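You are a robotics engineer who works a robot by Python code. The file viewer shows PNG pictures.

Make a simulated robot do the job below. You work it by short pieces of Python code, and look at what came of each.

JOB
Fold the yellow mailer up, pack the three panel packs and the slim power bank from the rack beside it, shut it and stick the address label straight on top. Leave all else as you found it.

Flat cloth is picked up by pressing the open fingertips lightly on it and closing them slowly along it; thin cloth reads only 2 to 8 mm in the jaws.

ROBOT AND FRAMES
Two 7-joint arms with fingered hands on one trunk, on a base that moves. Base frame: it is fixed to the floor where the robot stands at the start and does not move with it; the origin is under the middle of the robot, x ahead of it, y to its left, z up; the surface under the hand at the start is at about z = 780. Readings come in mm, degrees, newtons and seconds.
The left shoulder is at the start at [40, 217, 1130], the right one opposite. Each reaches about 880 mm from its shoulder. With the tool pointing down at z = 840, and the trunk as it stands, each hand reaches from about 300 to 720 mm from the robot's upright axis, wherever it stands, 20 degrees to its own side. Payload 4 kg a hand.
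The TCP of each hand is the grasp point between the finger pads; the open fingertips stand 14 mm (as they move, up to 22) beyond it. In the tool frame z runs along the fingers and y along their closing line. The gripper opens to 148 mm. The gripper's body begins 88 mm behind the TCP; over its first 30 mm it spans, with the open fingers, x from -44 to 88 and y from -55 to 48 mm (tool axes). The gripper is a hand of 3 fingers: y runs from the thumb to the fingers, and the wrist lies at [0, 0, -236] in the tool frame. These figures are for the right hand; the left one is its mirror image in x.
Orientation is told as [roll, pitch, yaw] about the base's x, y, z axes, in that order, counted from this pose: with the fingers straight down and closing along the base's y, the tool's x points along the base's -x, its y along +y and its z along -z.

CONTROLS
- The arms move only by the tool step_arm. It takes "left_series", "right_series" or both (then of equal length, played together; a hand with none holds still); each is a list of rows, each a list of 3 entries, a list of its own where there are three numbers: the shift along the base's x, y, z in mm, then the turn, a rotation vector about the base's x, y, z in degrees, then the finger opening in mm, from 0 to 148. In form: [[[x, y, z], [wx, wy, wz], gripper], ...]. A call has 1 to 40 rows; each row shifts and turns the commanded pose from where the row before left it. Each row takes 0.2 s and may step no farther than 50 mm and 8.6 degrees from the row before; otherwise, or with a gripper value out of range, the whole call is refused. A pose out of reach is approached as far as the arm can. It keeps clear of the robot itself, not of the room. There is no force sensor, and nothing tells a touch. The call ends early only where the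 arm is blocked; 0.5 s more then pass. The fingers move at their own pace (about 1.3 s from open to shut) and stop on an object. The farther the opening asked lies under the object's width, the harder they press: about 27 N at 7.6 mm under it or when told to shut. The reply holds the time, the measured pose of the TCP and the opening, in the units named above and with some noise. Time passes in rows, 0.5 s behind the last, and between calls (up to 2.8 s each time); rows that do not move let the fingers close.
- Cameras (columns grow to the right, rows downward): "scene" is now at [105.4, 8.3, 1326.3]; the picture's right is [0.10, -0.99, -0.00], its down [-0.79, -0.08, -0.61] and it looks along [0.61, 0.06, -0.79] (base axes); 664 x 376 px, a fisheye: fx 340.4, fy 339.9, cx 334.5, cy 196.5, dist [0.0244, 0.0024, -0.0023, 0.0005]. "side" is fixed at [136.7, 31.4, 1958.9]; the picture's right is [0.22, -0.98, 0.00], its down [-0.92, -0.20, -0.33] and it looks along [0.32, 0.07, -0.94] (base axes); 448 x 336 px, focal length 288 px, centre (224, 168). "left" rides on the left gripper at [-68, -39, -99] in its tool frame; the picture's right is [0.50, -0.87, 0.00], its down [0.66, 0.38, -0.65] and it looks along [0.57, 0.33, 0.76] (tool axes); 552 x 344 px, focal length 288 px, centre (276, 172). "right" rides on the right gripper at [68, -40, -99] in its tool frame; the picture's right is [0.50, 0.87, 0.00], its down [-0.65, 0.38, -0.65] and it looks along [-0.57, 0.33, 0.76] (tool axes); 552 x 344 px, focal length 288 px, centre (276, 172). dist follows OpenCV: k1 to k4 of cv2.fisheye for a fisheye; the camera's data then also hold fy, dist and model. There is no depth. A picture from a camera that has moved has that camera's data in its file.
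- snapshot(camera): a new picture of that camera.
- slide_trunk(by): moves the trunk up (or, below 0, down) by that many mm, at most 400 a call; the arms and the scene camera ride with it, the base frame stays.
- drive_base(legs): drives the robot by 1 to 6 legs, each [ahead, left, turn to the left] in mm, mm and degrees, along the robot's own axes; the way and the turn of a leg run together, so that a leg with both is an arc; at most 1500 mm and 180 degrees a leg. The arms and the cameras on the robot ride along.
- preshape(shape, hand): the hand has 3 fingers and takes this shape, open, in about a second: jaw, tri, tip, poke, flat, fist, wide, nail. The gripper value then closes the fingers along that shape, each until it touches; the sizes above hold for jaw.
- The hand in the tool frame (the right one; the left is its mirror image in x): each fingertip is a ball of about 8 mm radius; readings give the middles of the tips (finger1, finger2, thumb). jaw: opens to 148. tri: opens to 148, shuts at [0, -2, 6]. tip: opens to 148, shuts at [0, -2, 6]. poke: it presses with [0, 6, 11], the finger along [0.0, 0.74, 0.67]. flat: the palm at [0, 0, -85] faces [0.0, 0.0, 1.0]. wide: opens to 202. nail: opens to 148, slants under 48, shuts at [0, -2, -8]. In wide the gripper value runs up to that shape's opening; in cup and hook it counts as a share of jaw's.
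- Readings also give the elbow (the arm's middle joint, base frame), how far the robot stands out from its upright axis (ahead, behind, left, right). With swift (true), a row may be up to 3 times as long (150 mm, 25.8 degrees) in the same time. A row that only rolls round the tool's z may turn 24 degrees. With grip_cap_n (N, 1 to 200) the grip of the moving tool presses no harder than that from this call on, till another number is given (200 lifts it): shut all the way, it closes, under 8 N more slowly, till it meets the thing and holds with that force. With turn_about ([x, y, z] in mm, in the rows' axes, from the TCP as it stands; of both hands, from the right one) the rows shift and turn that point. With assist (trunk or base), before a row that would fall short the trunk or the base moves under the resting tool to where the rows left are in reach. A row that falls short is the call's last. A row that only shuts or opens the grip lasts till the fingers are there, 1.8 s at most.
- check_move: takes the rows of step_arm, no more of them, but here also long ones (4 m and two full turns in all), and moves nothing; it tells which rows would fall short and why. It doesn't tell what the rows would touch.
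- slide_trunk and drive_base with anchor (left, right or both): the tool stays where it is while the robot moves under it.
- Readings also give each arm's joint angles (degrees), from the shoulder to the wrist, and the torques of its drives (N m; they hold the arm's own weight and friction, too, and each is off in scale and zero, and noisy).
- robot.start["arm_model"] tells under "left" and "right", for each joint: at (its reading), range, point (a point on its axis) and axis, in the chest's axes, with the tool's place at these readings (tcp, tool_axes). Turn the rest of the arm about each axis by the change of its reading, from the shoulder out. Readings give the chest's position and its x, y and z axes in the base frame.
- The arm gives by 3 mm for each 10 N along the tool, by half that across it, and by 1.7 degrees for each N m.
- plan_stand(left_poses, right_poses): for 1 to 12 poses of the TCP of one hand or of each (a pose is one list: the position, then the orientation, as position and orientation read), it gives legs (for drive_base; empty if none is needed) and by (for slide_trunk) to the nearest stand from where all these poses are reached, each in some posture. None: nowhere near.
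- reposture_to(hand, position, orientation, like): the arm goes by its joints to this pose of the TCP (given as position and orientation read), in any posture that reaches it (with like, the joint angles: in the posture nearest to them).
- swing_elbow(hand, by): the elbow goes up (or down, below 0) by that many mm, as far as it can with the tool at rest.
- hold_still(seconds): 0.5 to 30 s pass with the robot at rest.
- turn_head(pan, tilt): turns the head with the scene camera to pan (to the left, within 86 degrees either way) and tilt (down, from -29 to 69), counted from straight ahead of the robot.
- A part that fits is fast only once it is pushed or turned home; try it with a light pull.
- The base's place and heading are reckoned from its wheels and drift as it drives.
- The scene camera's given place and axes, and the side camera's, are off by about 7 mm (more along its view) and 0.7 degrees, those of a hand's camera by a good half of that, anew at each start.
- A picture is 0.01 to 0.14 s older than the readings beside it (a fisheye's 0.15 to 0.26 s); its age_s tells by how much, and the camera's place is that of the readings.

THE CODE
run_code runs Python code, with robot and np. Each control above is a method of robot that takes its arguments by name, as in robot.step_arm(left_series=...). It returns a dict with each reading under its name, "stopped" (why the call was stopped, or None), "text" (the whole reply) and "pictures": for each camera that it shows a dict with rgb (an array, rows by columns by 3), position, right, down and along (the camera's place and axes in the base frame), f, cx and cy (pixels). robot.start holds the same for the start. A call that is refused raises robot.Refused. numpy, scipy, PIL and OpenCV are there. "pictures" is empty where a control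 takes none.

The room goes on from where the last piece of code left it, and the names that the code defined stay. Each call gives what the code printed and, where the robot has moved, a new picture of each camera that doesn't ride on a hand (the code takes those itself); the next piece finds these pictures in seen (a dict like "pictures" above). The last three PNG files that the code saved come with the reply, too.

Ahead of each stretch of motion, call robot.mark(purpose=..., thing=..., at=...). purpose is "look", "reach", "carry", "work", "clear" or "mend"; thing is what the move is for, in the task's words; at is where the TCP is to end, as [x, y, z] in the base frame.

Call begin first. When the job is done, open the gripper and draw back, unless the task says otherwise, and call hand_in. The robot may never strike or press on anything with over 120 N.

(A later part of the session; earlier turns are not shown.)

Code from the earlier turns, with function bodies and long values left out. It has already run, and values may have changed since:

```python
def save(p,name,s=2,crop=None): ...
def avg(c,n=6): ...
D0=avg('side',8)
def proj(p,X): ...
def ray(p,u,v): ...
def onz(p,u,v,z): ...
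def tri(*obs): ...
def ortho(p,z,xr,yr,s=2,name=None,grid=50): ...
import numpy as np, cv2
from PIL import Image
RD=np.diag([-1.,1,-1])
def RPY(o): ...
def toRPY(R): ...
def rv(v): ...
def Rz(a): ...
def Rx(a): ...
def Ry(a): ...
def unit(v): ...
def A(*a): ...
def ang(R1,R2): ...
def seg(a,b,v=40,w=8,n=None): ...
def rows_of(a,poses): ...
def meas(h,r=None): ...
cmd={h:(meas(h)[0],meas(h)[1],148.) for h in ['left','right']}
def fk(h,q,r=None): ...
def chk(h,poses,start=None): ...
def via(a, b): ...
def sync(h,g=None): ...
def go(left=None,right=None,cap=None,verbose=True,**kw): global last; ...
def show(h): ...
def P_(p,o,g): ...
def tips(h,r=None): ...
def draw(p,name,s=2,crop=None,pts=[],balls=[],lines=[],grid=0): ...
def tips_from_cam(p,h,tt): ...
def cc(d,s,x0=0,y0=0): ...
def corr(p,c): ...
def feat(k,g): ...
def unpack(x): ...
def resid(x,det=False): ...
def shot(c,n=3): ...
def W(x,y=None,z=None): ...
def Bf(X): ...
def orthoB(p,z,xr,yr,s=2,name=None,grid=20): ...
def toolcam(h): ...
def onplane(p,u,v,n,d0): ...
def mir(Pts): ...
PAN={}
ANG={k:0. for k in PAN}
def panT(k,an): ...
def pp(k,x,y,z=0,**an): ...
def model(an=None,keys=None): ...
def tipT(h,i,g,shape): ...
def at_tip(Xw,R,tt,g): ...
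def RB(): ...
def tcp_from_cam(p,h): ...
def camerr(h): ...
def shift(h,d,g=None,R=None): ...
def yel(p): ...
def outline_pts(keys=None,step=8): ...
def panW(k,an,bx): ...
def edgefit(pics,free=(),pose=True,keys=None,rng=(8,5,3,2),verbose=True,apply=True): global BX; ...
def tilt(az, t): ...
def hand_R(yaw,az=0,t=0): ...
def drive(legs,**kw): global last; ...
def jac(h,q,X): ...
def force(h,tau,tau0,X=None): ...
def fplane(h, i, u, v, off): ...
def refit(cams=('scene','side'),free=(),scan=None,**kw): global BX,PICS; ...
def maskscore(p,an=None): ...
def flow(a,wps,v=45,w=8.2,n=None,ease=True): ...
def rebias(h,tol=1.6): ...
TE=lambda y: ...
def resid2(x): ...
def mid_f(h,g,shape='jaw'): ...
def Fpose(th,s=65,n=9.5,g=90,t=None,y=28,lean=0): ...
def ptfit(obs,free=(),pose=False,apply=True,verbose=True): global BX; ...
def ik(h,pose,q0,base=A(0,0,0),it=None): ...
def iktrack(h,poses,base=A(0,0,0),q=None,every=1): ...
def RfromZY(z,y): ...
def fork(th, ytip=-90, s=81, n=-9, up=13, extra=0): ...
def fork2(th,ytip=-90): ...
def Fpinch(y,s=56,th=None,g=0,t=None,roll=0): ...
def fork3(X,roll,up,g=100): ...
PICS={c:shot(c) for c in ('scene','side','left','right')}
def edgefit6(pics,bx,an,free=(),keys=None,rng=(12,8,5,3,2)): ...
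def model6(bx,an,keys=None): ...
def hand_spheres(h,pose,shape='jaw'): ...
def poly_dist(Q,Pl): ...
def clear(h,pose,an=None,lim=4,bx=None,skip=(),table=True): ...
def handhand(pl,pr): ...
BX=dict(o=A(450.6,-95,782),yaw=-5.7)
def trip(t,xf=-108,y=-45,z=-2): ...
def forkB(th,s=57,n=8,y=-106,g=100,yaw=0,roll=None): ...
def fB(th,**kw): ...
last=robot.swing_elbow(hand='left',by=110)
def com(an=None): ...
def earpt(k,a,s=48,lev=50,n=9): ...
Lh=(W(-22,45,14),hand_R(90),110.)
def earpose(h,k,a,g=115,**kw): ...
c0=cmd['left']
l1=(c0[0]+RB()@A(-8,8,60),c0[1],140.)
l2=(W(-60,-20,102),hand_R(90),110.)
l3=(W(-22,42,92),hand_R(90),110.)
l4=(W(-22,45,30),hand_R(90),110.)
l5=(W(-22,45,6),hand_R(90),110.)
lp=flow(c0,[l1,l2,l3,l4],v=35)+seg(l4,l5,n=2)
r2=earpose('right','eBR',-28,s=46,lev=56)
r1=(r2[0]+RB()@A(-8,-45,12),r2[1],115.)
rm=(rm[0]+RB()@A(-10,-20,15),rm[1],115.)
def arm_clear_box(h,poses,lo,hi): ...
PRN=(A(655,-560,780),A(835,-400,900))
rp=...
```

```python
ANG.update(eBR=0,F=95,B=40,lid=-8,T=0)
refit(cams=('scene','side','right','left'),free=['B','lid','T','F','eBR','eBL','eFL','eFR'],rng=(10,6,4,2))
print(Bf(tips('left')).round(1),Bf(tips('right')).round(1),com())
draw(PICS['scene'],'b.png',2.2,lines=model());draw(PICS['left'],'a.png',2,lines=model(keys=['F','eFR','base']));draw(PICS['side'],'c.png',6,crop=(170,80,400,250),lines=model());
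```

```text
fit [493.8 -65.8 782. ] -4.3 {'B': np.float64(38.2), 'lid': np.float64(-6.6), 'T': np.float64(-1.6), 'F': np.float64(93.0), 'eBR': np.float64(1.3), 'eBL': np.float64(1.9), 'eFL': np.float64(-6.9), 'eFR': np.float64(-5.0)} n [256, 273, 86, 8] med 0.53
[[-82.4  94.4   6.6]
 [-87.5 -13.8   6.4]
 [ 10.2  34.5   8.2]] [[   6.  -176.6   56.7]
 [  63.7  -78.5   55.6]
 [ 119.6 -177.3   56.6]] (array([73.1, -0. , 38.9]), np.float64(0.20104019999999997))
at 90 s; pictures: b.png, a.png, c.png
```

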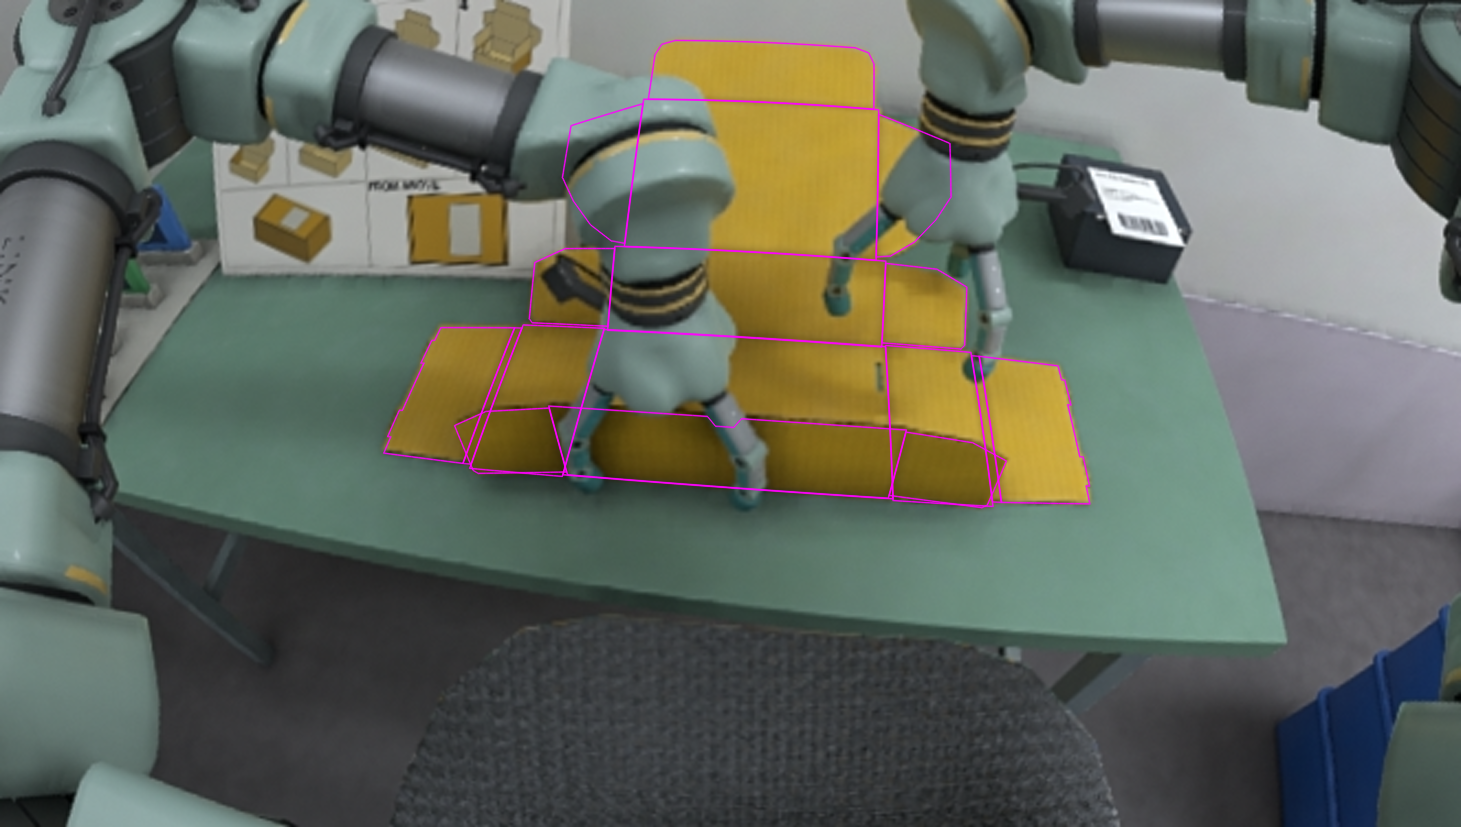

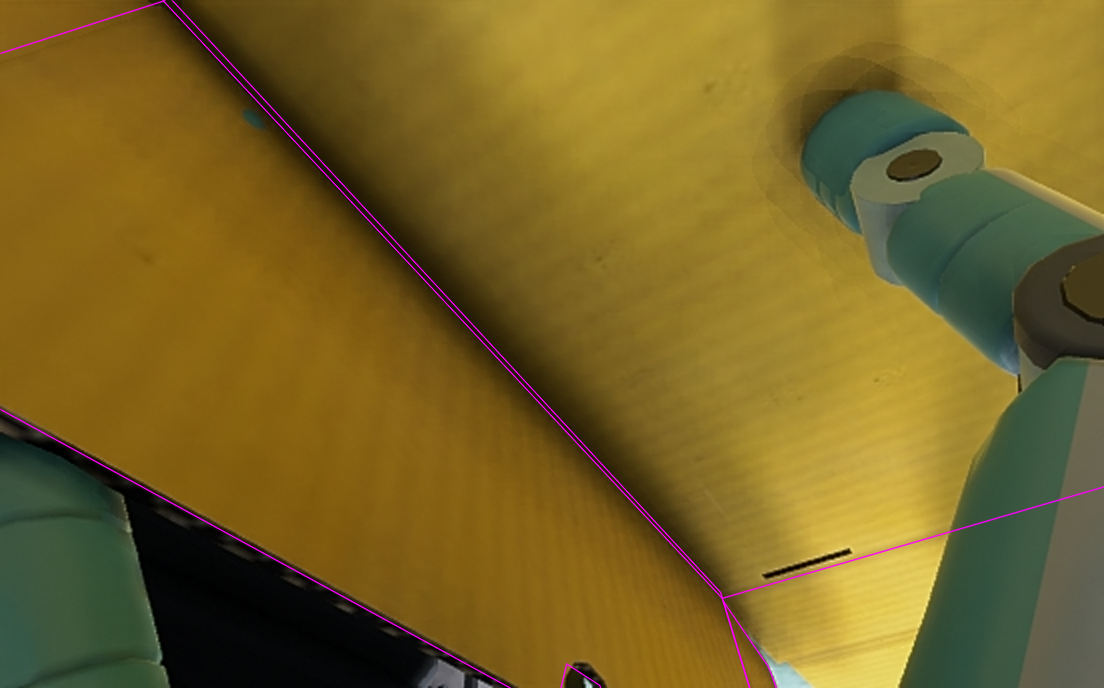

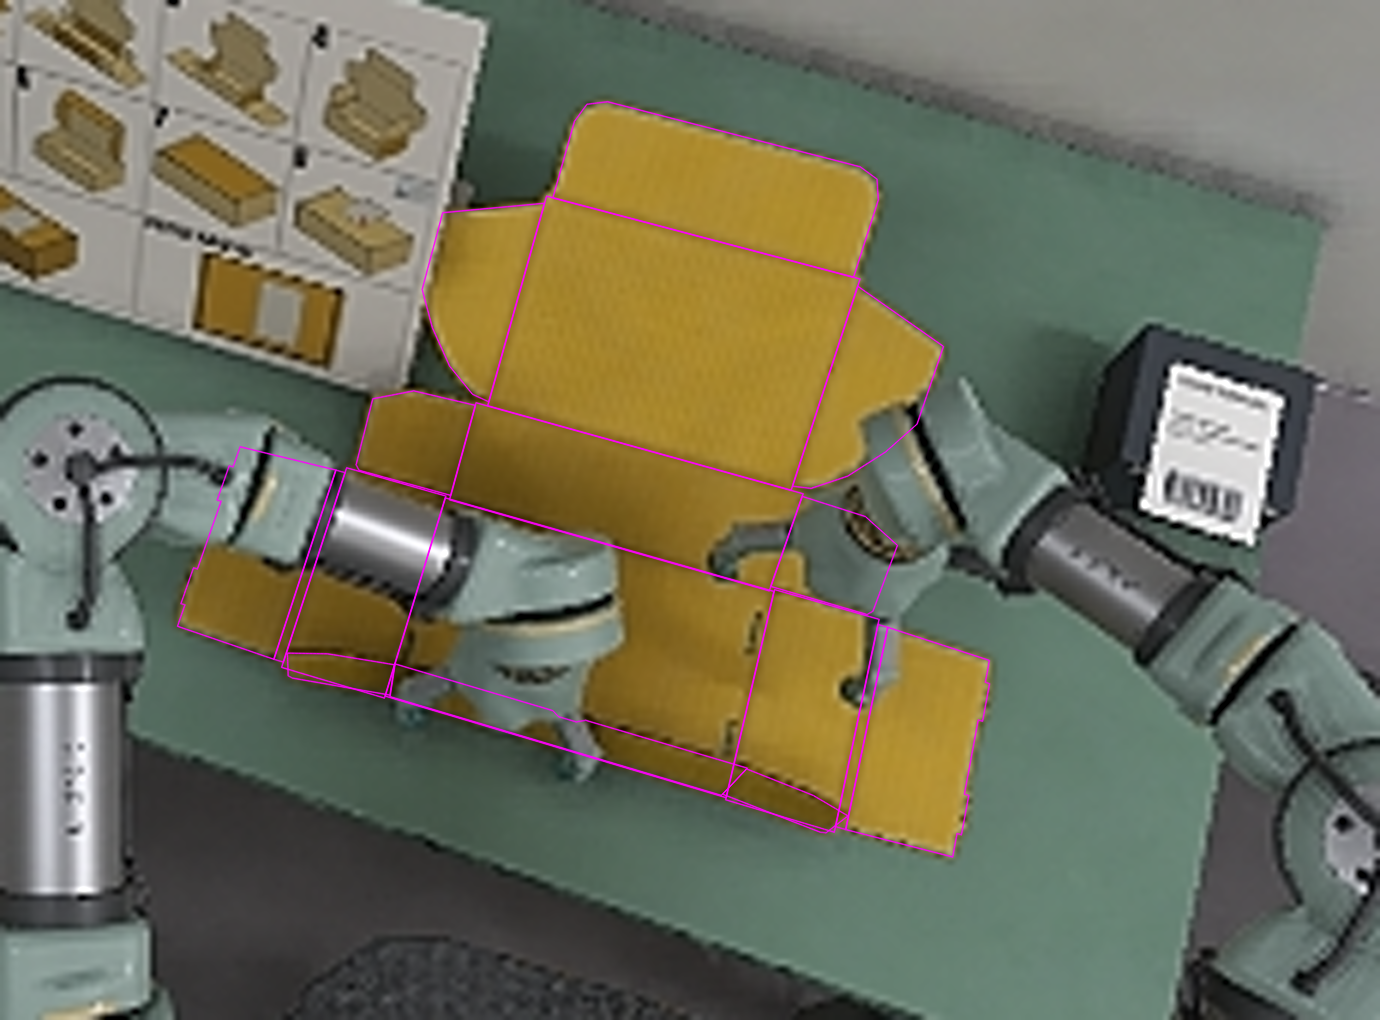

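```python
import inspect
P={c:shot(c) for c in ('scene','side','left','right')}
a=draw(P['scene'],None,2,lines=model()); Image.fromarray(a).save('a.png')
b=draw(P['side'],None,3); Image.fromarray(b).save('b.png')
Image.fromarray(np.vstack([draw(P['left'],None,2),draw(P['right'],None,2)])).save('c.png')
for k in PAN: print(k,PAN[k])
print(last['text'])
```

```text
base (None, None, None, [(77, 121.3), (77, -121.3), (-77, -121.3), (-77, 121.3)])
F ('base', (-77, 0), (0, 1, 0), [(-77, 118), (-152, 118), (-152, 11), (-143, 6), (-143, -6), (-152, -11), (-152, -118), (-77, -118)])
B ('base', (77, 0), (0, -1, 0), [(77, 118), (152, 118), (152, -118), (77, -118)])
lid ('B', (152, 0), (0, -1, 0), [(152, 109.5), (303, 109.5), (303, -109.5), (152, -109.5)])
T ('lid', (303, 0), (0, -1, 0), [(303, 105), (356, 105), (369, 100), (374, 87), (374, -87), (369, -100), (356, -105), (303, -105)])
eFL ('F', (0, 118), (1, 0, 0), [(-80.5, 118), (-80.5, 187), (-84, 190), (-135, 190), (-148.5, 163), (-150, 118)])
eBL ('B', (0, 118), (1, 0, 0), [(80.5, 118), (80.5, 187), (84, 190), (135, 190), (148.5, 163), (150, 118)])
dL ('lid', (0, 109.5), (1, 0, 0), [(155, 109.5), (157, 122), (172, 143), (195, 162), (219, 176), (274, 176), (298, 109.5)])
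oL ('base', (0, 121.3), (1, 0, 0), [(78.5, 121.3), (78.5, 196.5), (-78.5, 196.5), (-78.5, 121.3)])
rL ('oL', (0, 196.5), (1, 0, 0), [(74.5, 196.5), (74.5, 203.5), (-74.5, 203.5), (-74.5, 196.5)])
iL ('rL', (0, 203.5), (1, 0, 0), [(74.5, 203.5), (71.5, 276), (55, 276), (55, 279), (27, 279), (27, 276), (-27, 276), (-27, 279), (-55, 279), (-55, 276), (-71.5, 276), (-74.5, 203.5)])
eFR ('F', (0, -118), (-1, 0, 0), [(-80.5, -118), (-80.5, -187), (-84, -190), (-135, -190), (-148.5, -163), (-150, -118)])
eBR ('B', (0, -118), (-1, 0, 0), [(80.5, -118), (80.5, -187), (84, -190), (135, -190), (148.5, -163), (150, -118)])
dR ('lid', (0, -109.5), (-1, 0, 0), [(155, -109.5), (157, -122), (172, -143), (195, -162), (219, -176), (274, -176), (298, -109.5)])
oR ('base', (0, -121.3), (-1, 0, 0), [(78.5, -121.3), (78.5, -196.5), (-78.5, -196.5), (-78.5, -121.3)])
rR ('oR', (0, -196.5), (-1, 0, 0), [(74.5, -196.5), (74.5, -203.5), (-74.5, -203.5), (-74.5, -196.5)])
iR ('rR', (0, -203.5), (-1, 0, 0), [(74.5, -203.5), (71.5, -276), (55, -276), (55, -279), (27, -279), (27, -276), (-27, -276), (-27, -279), (-55, -279), (-55, -276), (-71.5, -276), (-74.5, -203.5)])
time_s: 90.4
left_position: [443.9, -23.9, 795.2]
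left_orientation: [-1.0, -0.1, 83.0]
left_finger_gap: 110.2
left_shape: jaw
left_fingertips: [[-54.9, 32.2, 6.1], [53.4, 32.2, 6.1], [0.6, -63.1, 6.1]]
left_joint angles: [110.5, 23.0, -116.3, 116.0, -103.1, 78.0, 62.2]
left_joint torques: [8.0, -1.35, 0.35, -0.67, -0.2, -0.2, -0.36]
left_elbow: [406.0, 237.6, 1137.9]
right_position: [545.7, -214.9, 844.6]
right_orientation: [-0.2, 0.3, 55.4]
right_finger_gap: 115.0
right_shape: jaw
right_fingertips: [[56.2, 33.1, 6.1], [-57.7, 32.8, 6.6], [-0.5, -65.3, 6.2]]
right_joint angles: [113.3, 19.9, -119.0, 87.5, -91.3, 85.6, 63.8]
right_joint torques: [17.85, 1.04, 5.35, -2.62, -0.19, 0.07, -0.15]
right_elbow: [362.4, -411.6, 1158.4]
right joints allow a turn about the tool's z of: [110.0, -230.0]
trunk travel left (down, up): [-200.0, 306.0]
robot x, y, heading: [17.0, -73.9, -4.3]
stands out: [614.0, 276.0, 404.0, 394.0]
chest position: [20.5, -73.2, 1030.4]
chest axes: [[0.9973, -0.0736, -0.0028], [0.0736, 0.9973, 0.0004], [0.0028, -0.0006, 1.0]]
head pan, tilt: [5.7, 51.9]
at 90 s; pictures: a.png, b.png, c.png
```

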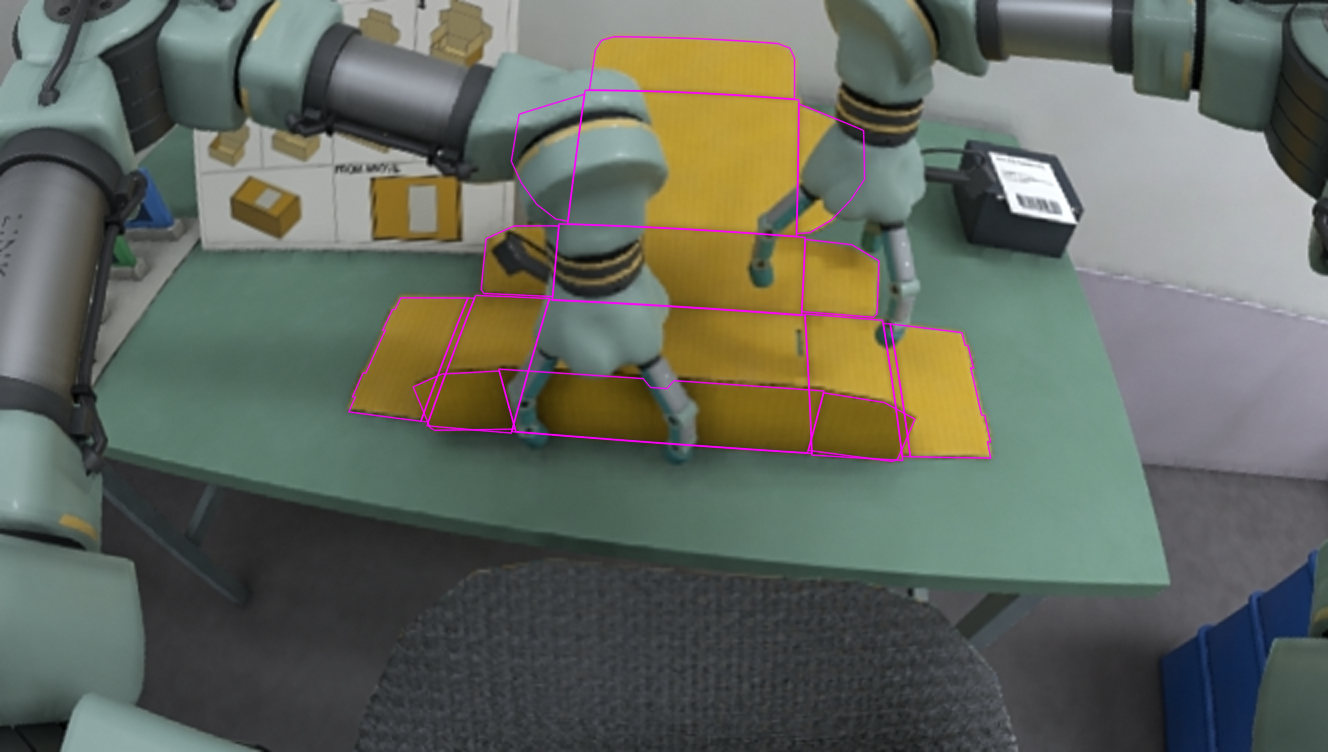

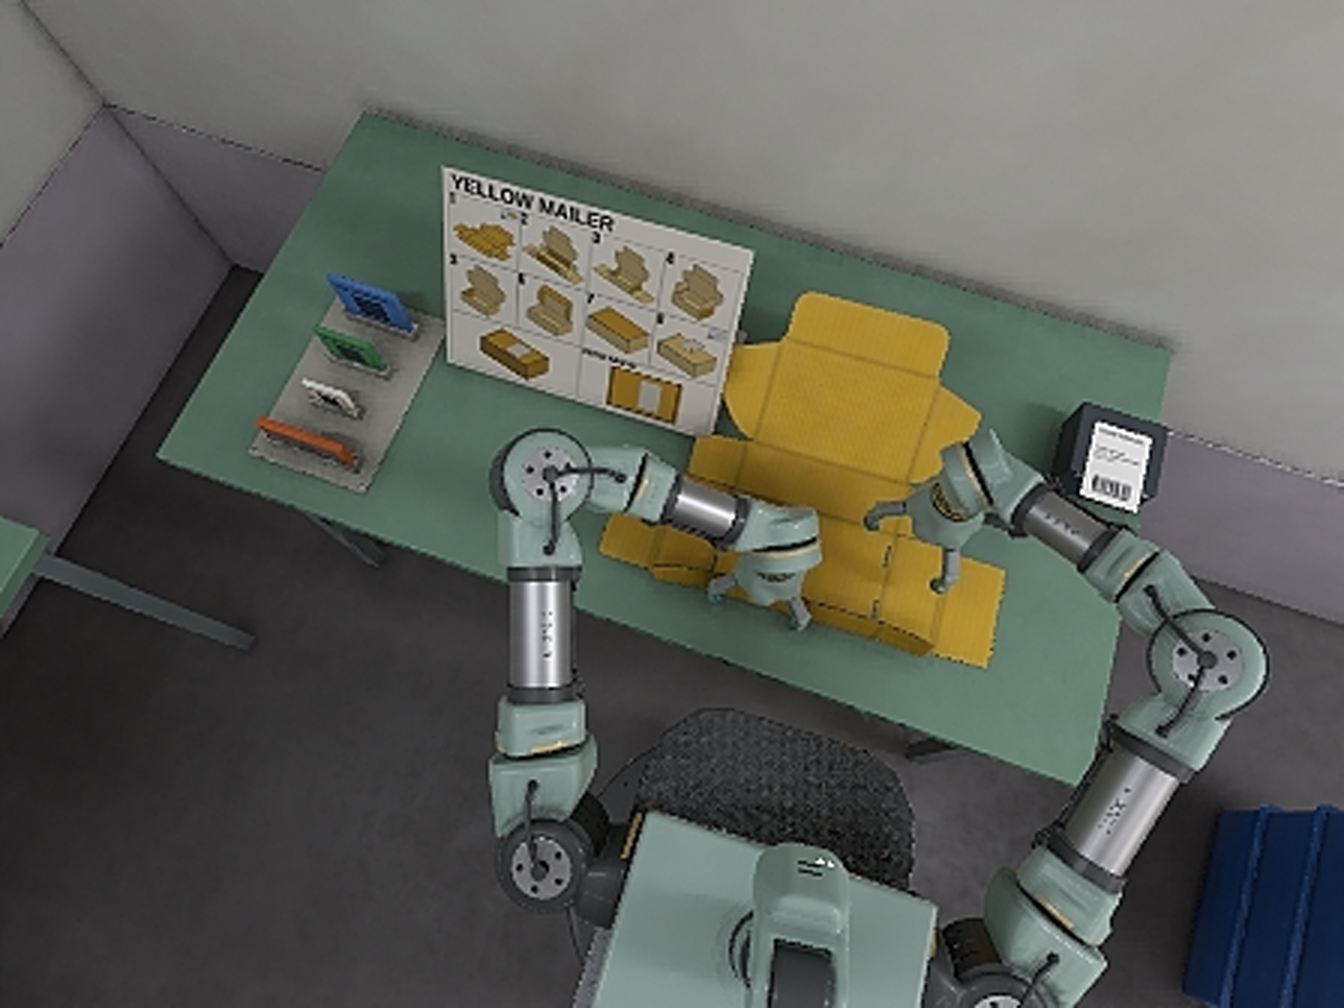

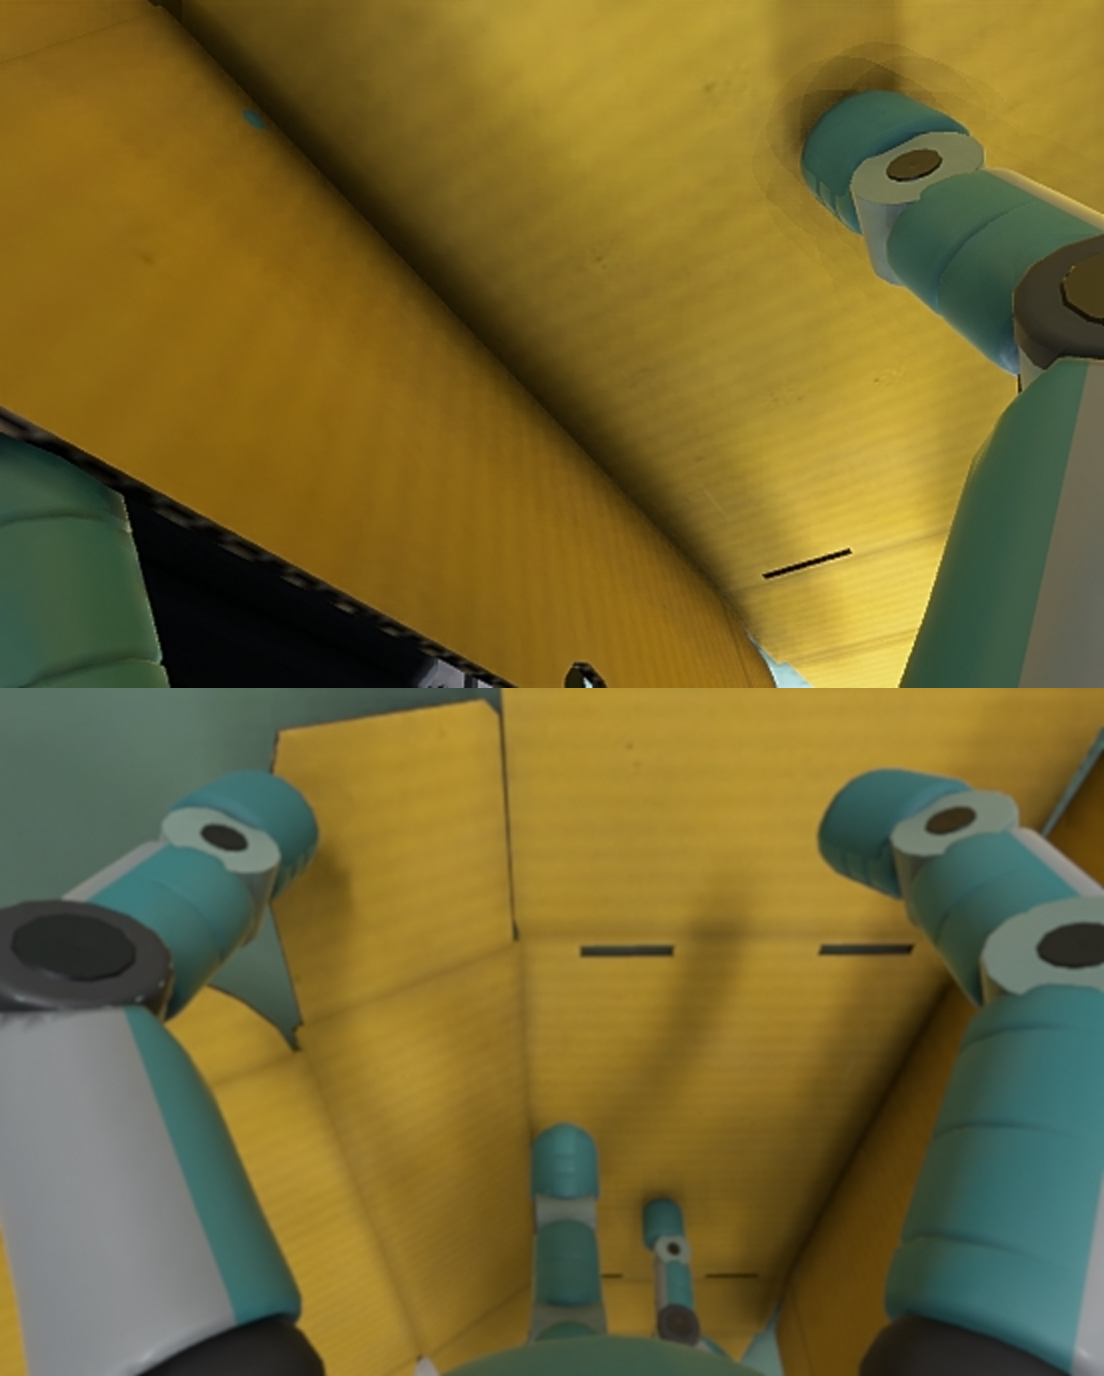

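```python
ps=shot('side',8)
a=draw(ps,None,10,crop=(220,85,290,165)); b=draw(ps,None,10,crop=(220,85,290,165),lines=model())
Image.fromarray(np.hstack([a,b])).save('a.png')
a=draw(P['scene'],None,8,crop=(220,0,340,130)); Image.fromarray(a).save('b.png')
print(np.round(model(keys=['dL'])[0]))
Image.fromarray(np.hstack([draw(D0,None,8,crop=(210,70,300,170)),draw(ps,None,8,crop=(210,70,300,170))])).save('c.png')
```

```text
[[640.  33. 830.]
 [642.  45. 831.]
 [657.  65. 839.]
 [678.  83. 851.]
 [699.  95. 863.]
 [746.  92. 892.]
 [761.  24. 905.]
 [640.  33. 830.]]
at 90 s; pictures: a.png, b.png, c.png
```

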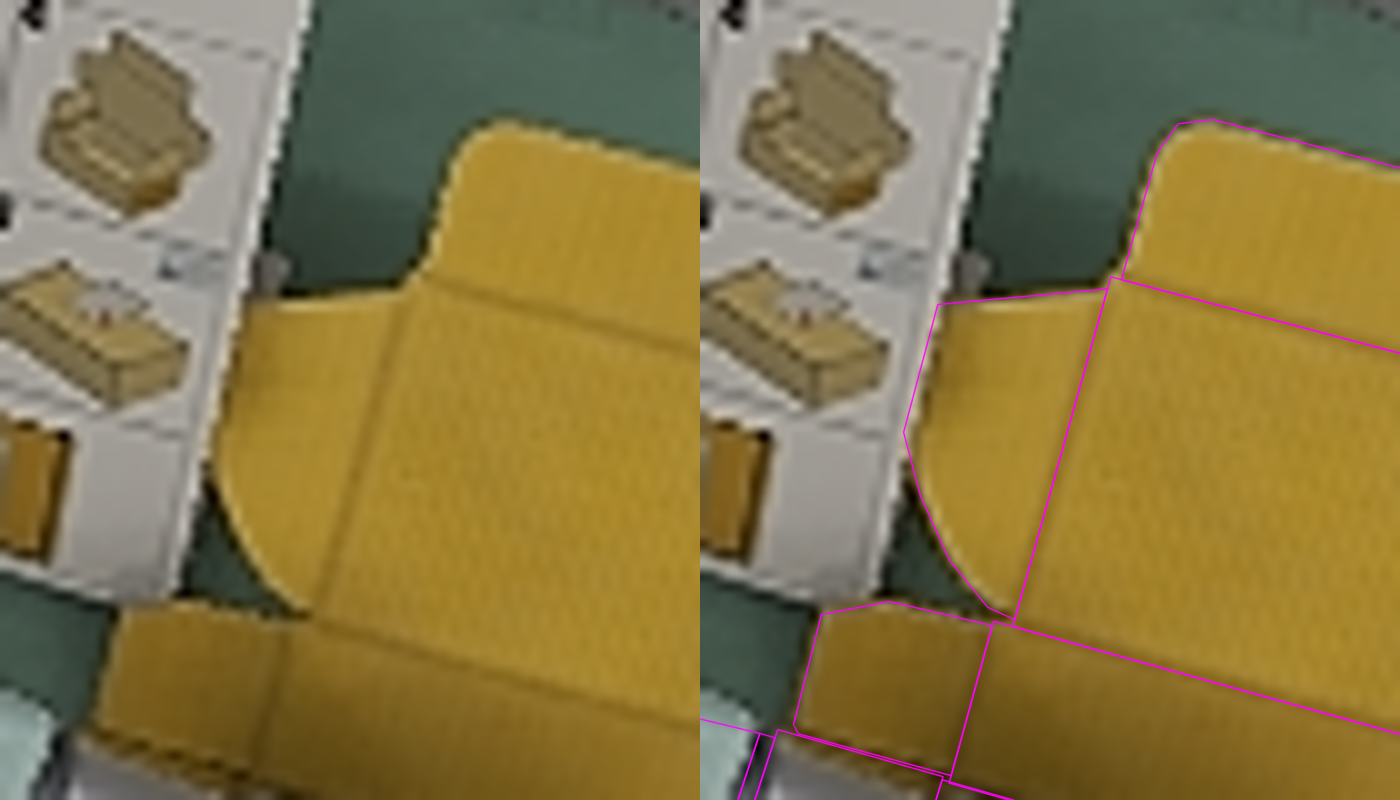

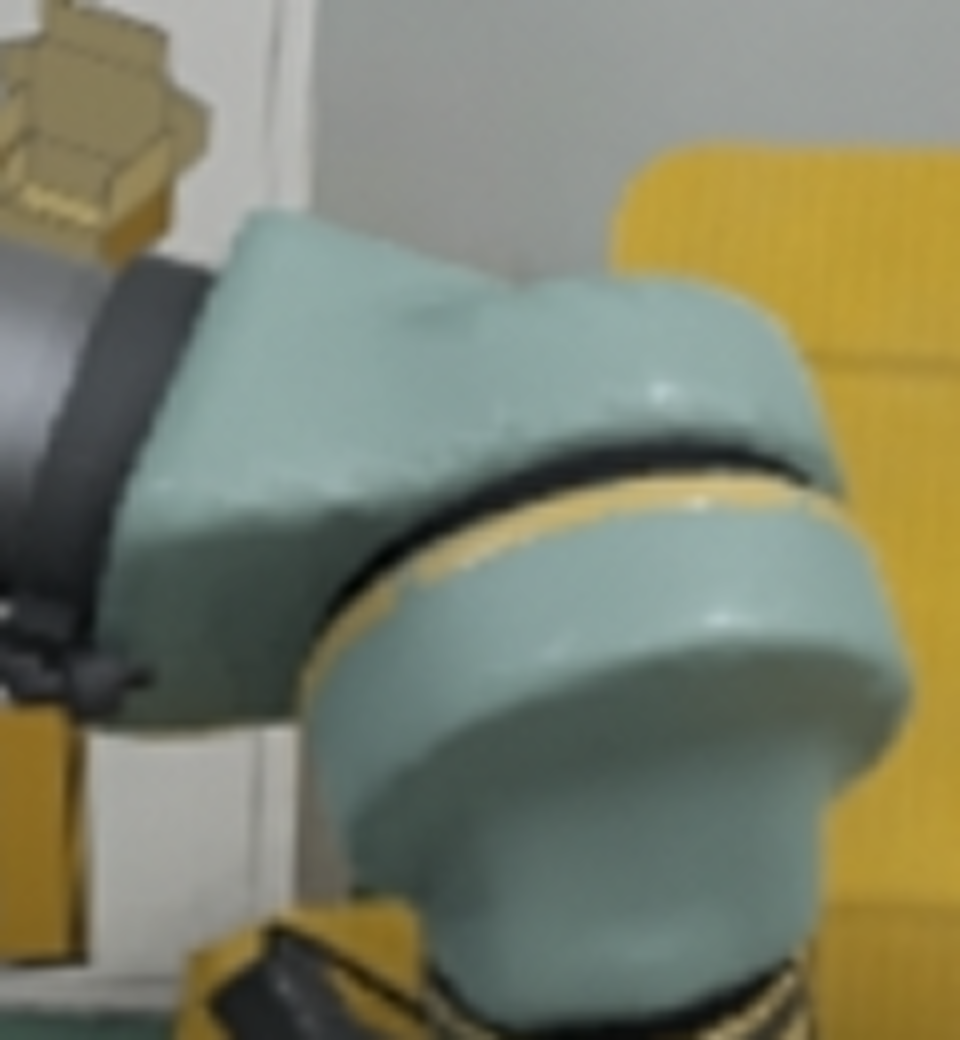

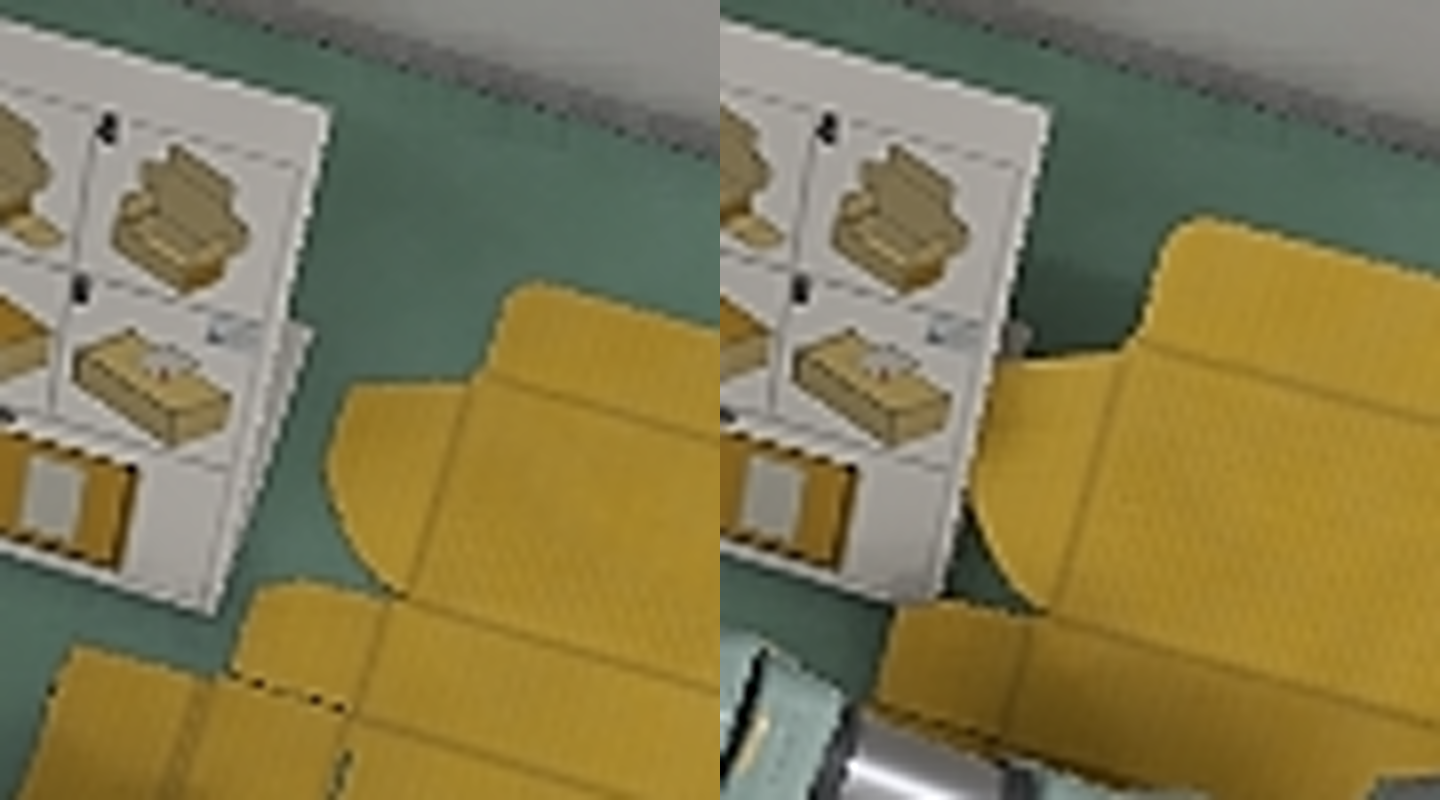

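```python
print(np.round(Bf(cmd['left'][0]),1),np.round(Bf(meas('left')[0]),1),cmd['left'][2])
c0=cmd['left']
Rp=RB()@tilt(180,5)@Rz(90)@RD
def lp(g,z,R=Rp,y=35,xf=-87.5): return at_tip(W(xf,y,z),R,mid_f('left',g),g)
pin=Fpinch(35,s=14,th=85,t=5,g=0)
wl=[lp(104,6.0,R=RB()@tilt(180,1)@Rz(90)@RD),lp(60,7,R=RB()@tilt(180,3)@Rz(90)@RD),lp(20,10),pin]
L=flow(c0,wl,n=8)+[pin]*3
for p in L: print(np.round(Bf(p[0]),1),round(p[2]),[np.round(Bf(p[0]+p[1]@tipT('left',i,p[2],'jaw'))) for i in range(3)])
print(chk('left',L))
```

```text
[-54.1  38.7   6. ] [-52.9  38.   13.2] 110.0
[-57.5  35.   12.8] 103 [array([-87.,  87.,   6.]), array([-87., -17.,   6.]), array([ 3., 35.,  8.])]
[-61.3  34.9  13.5] 89 [array([-87.,  81.,   6.]), array([-87., -11.,   6.]), array([-8., 35.,  9.])]
[-65.1  34.9  13.8] 74 [array([-87.,  74.,   7.]), array([-87.,  -4.,   7.]), array([-19.,  35.,   9.])]
[-68.9  35.   14.2] 59 [array([-88.,  68.,   7.]), array([-88.,   2.,   7.]), array([-31.,  35.,  10.])]
[-72.9  35.   15.1] 44 [array([-88.,  62.,   8.]), array([-88.,   8.,   8.]), array([-42.,  35.,  11.])]
[-76.8  35.   16.2] 30 [array([-88.,  55.,   9.]), array([-88.,  15.,   9.]), array([-53.,  35.,  12.])]
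[-79.7  35.   17.4] 15 [array([-87.,  49.,  11.]), array([-87.,  21.,  11.]), array([-63.,  35.,  13.])]
[-81.7  35.   18.7] 0 [array([-85.,  42.,  12.]), array([-85.,  28.,  12.]), array([-73.,  35.,  13.])]
[-81.7  35.   18.7] 0 [array([-85.,  42.,  12.]), array([-85.,  28.,  12.]), array([-73.,  35.,  13.])]
[-81.7  35.   18.7] 0 [array([-85.,  42.,  12.]), array([-85.,  28.,  12.]), array([-73.,  35.,  13.])]
[-81.7  35.   18.7] 0 [array([-85.,  42.,  12.]), array([-85.,  28.,  12.]), array([-73.,  35.,  13.])]
every row is in reach
left fingertips at the last pose, as now bent (base frame): [[388.0, 32.0, 791.0], [380.0, -75.0, 791.0], [478.0, -29.0, 800.0]]
at 90 s; pictures: scene, side
```

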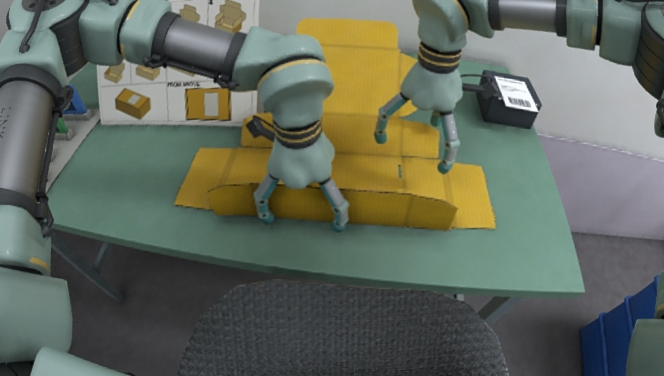

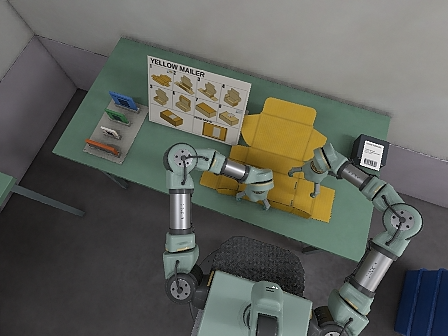

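```python
BX_old=dict(BX); ANG_old=dict(ANG)
BX2={'o':A(459,-96,782),'yaw':-5.0}
c0r=cmd['right']
BX=dict(BX2); ANG['B']=57; ANG['lid']=-5
wait=earpose('right','eBR',-14); wait=(wait[0]+RB()@A(4,-48,4),wait[1],wait[2])
pin2=Fpinch(35,s=15,th=85,t=5,g=0)
print('wait',np.round(wait[0]),clear('right',wait,lim=15),arm_clear_box('right',[wait],*PRN))
BX=dict(BX_old); ANG=dict(ANG_old)
Rr=flow(c0r,[(c0r[0]+RB()@A(-12,-70,3),c0r[1],115),(c0r[0]+RB()@A(-10,-125,0),c0r[1],115)],n=len(L))
for p in Rr[::2]: print(np.round(Bf(p[0])),clear('right',p,lim=8))
mid=(pin[0]+RB()@A(0,-27,1),Rz(-1.5)@pin[1],0.)
L2=flow(pin,[mid,pin2],v=12)
R2=seg(Rr[-1],wait,n=len(L2))
print(len(L2),np.round(Rr[-1][0]),np.round(wait[0]))
print(chk('right',Rr+R2))
```

```text
wait [ 559. -384.  820.] {} ('thm', 31)
[  57. -155.   64.] {}
[  51. -178.   65.] {}
[  48. -200.   66.] {}
[  48. -223.   66.] {}
[  48. -246.   65.] {}
[  50. -269.   63.] {}
5 [ 523. -338.  845.] [ 559. -384.  820.]
every row is in reach
right fingertips at the last pose, as now bent (base frame): [[502.0, -411.0, 813.0], [567.0, -319.0, 813.0], [615.0, -422.0, 813.0]]
at 90 s; pictures: scene, side
```

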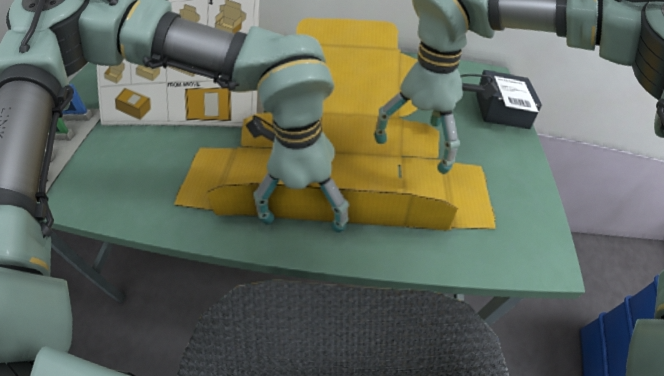

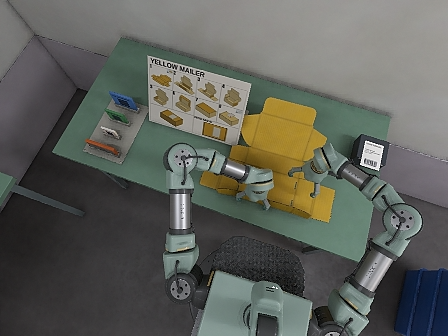

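```python
Rr=flow(c0r,[(c0r[0]+RB()@A(-12,-70,3),c0r[1],115),(c0r[0]+RB()@A(6,-168,-6),c0r[1],115)],n=len(L))
L2=flow(pin,[mid,pin2],v=9)
R2=seg(Rr[-1],wait,n=len(L2))
robot.mark(purpose='mend',thing='yellow mailer',at=list(map(float,pin2[0])))
go(L+L2,Rr+R2)
BX=dict(BX2); ANG.update(B=57,lid=-5,F=84)
P={c:shot(c) for c in ('scene','side')}
Image.fromarray(draw(P['scene'],None,2,lines=model())).save('a.png')
Image.fromarray(draw(P['side'],None,5,crop=(180,70,380,260),lines=model())).save('b.png')
```

```text
left t 95.4 pos [381.4 -52.9 799.6] err [ 0.9  1.1 -2.1] rpy [-4.8, 0.0, 85.3] dang 0.4 gap 14.4 tips [[-5.2, -7.6, 4.8], [3.8, -5.6, 5.3], [0.1, -19.4, 1.4]] q [111.8, 17.2, -112.9, 128.4, -110.1, 78.3, 85.1]
right t 95.4 pos [ 560.5 -385.   819.6] err [ 1.5 -0.9 -0.6] rpy [0.2, 0.2, 54.8] dang 0.3 gap 115.0 tips [[56.2, 33.1, 6.1], [-57.7, 32.8, 6.6], [-0.5, -65.3, 6.2]] q [113.3, 35.8, -126.5, 83.0, -92.3, 84.8, 43.7]
at 95 s; pictures: scene, side, a.png, b.png
```

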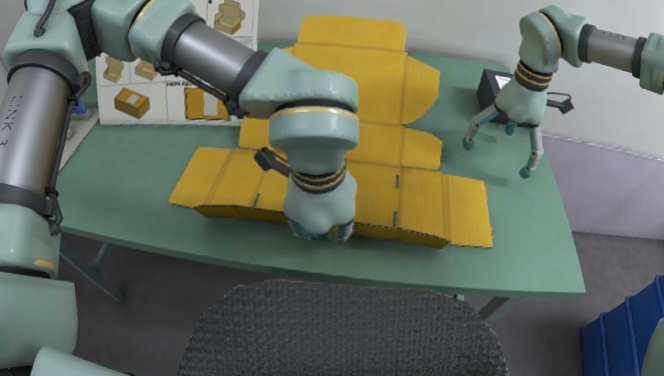

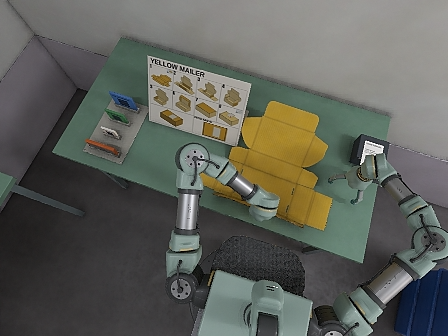

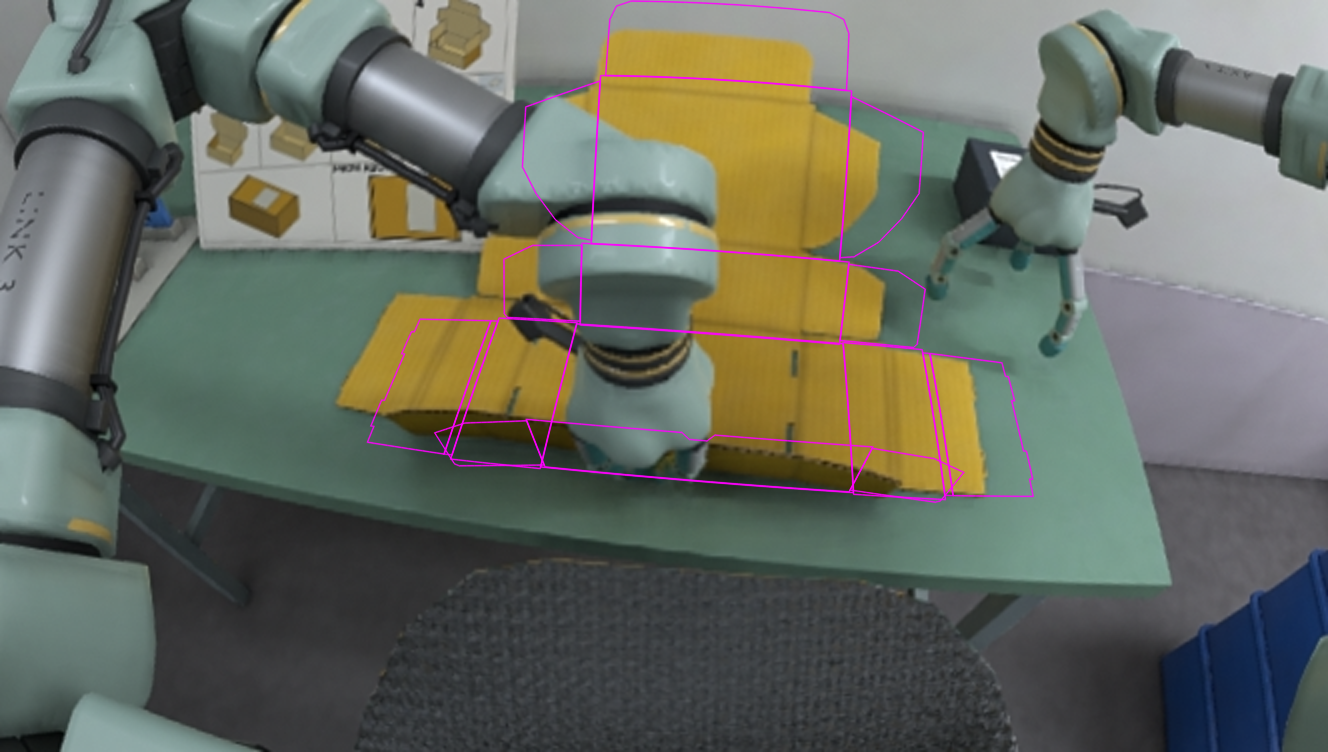

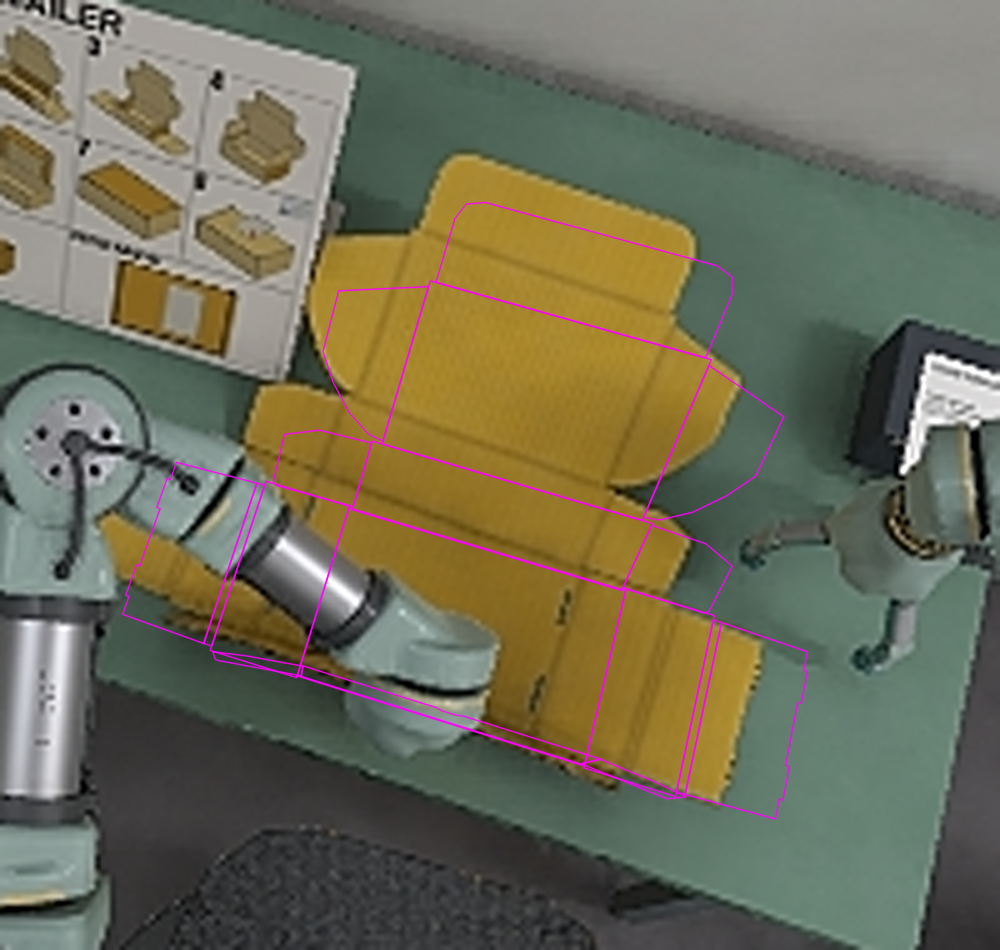

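```python
P={c:shot(c) for c in ('scene','side','left','right')}
Image.fromarray(np.vstack([draw(P['left'],None,2),draw(P['right'],None,2)])).save('c.png')
Image.fromarray(draw(P['scene'],None,4,crop=(150,100,510,270),grid=20)).save('a.png')
```

```text
at 95 s; pictures: c.png, a.png
```

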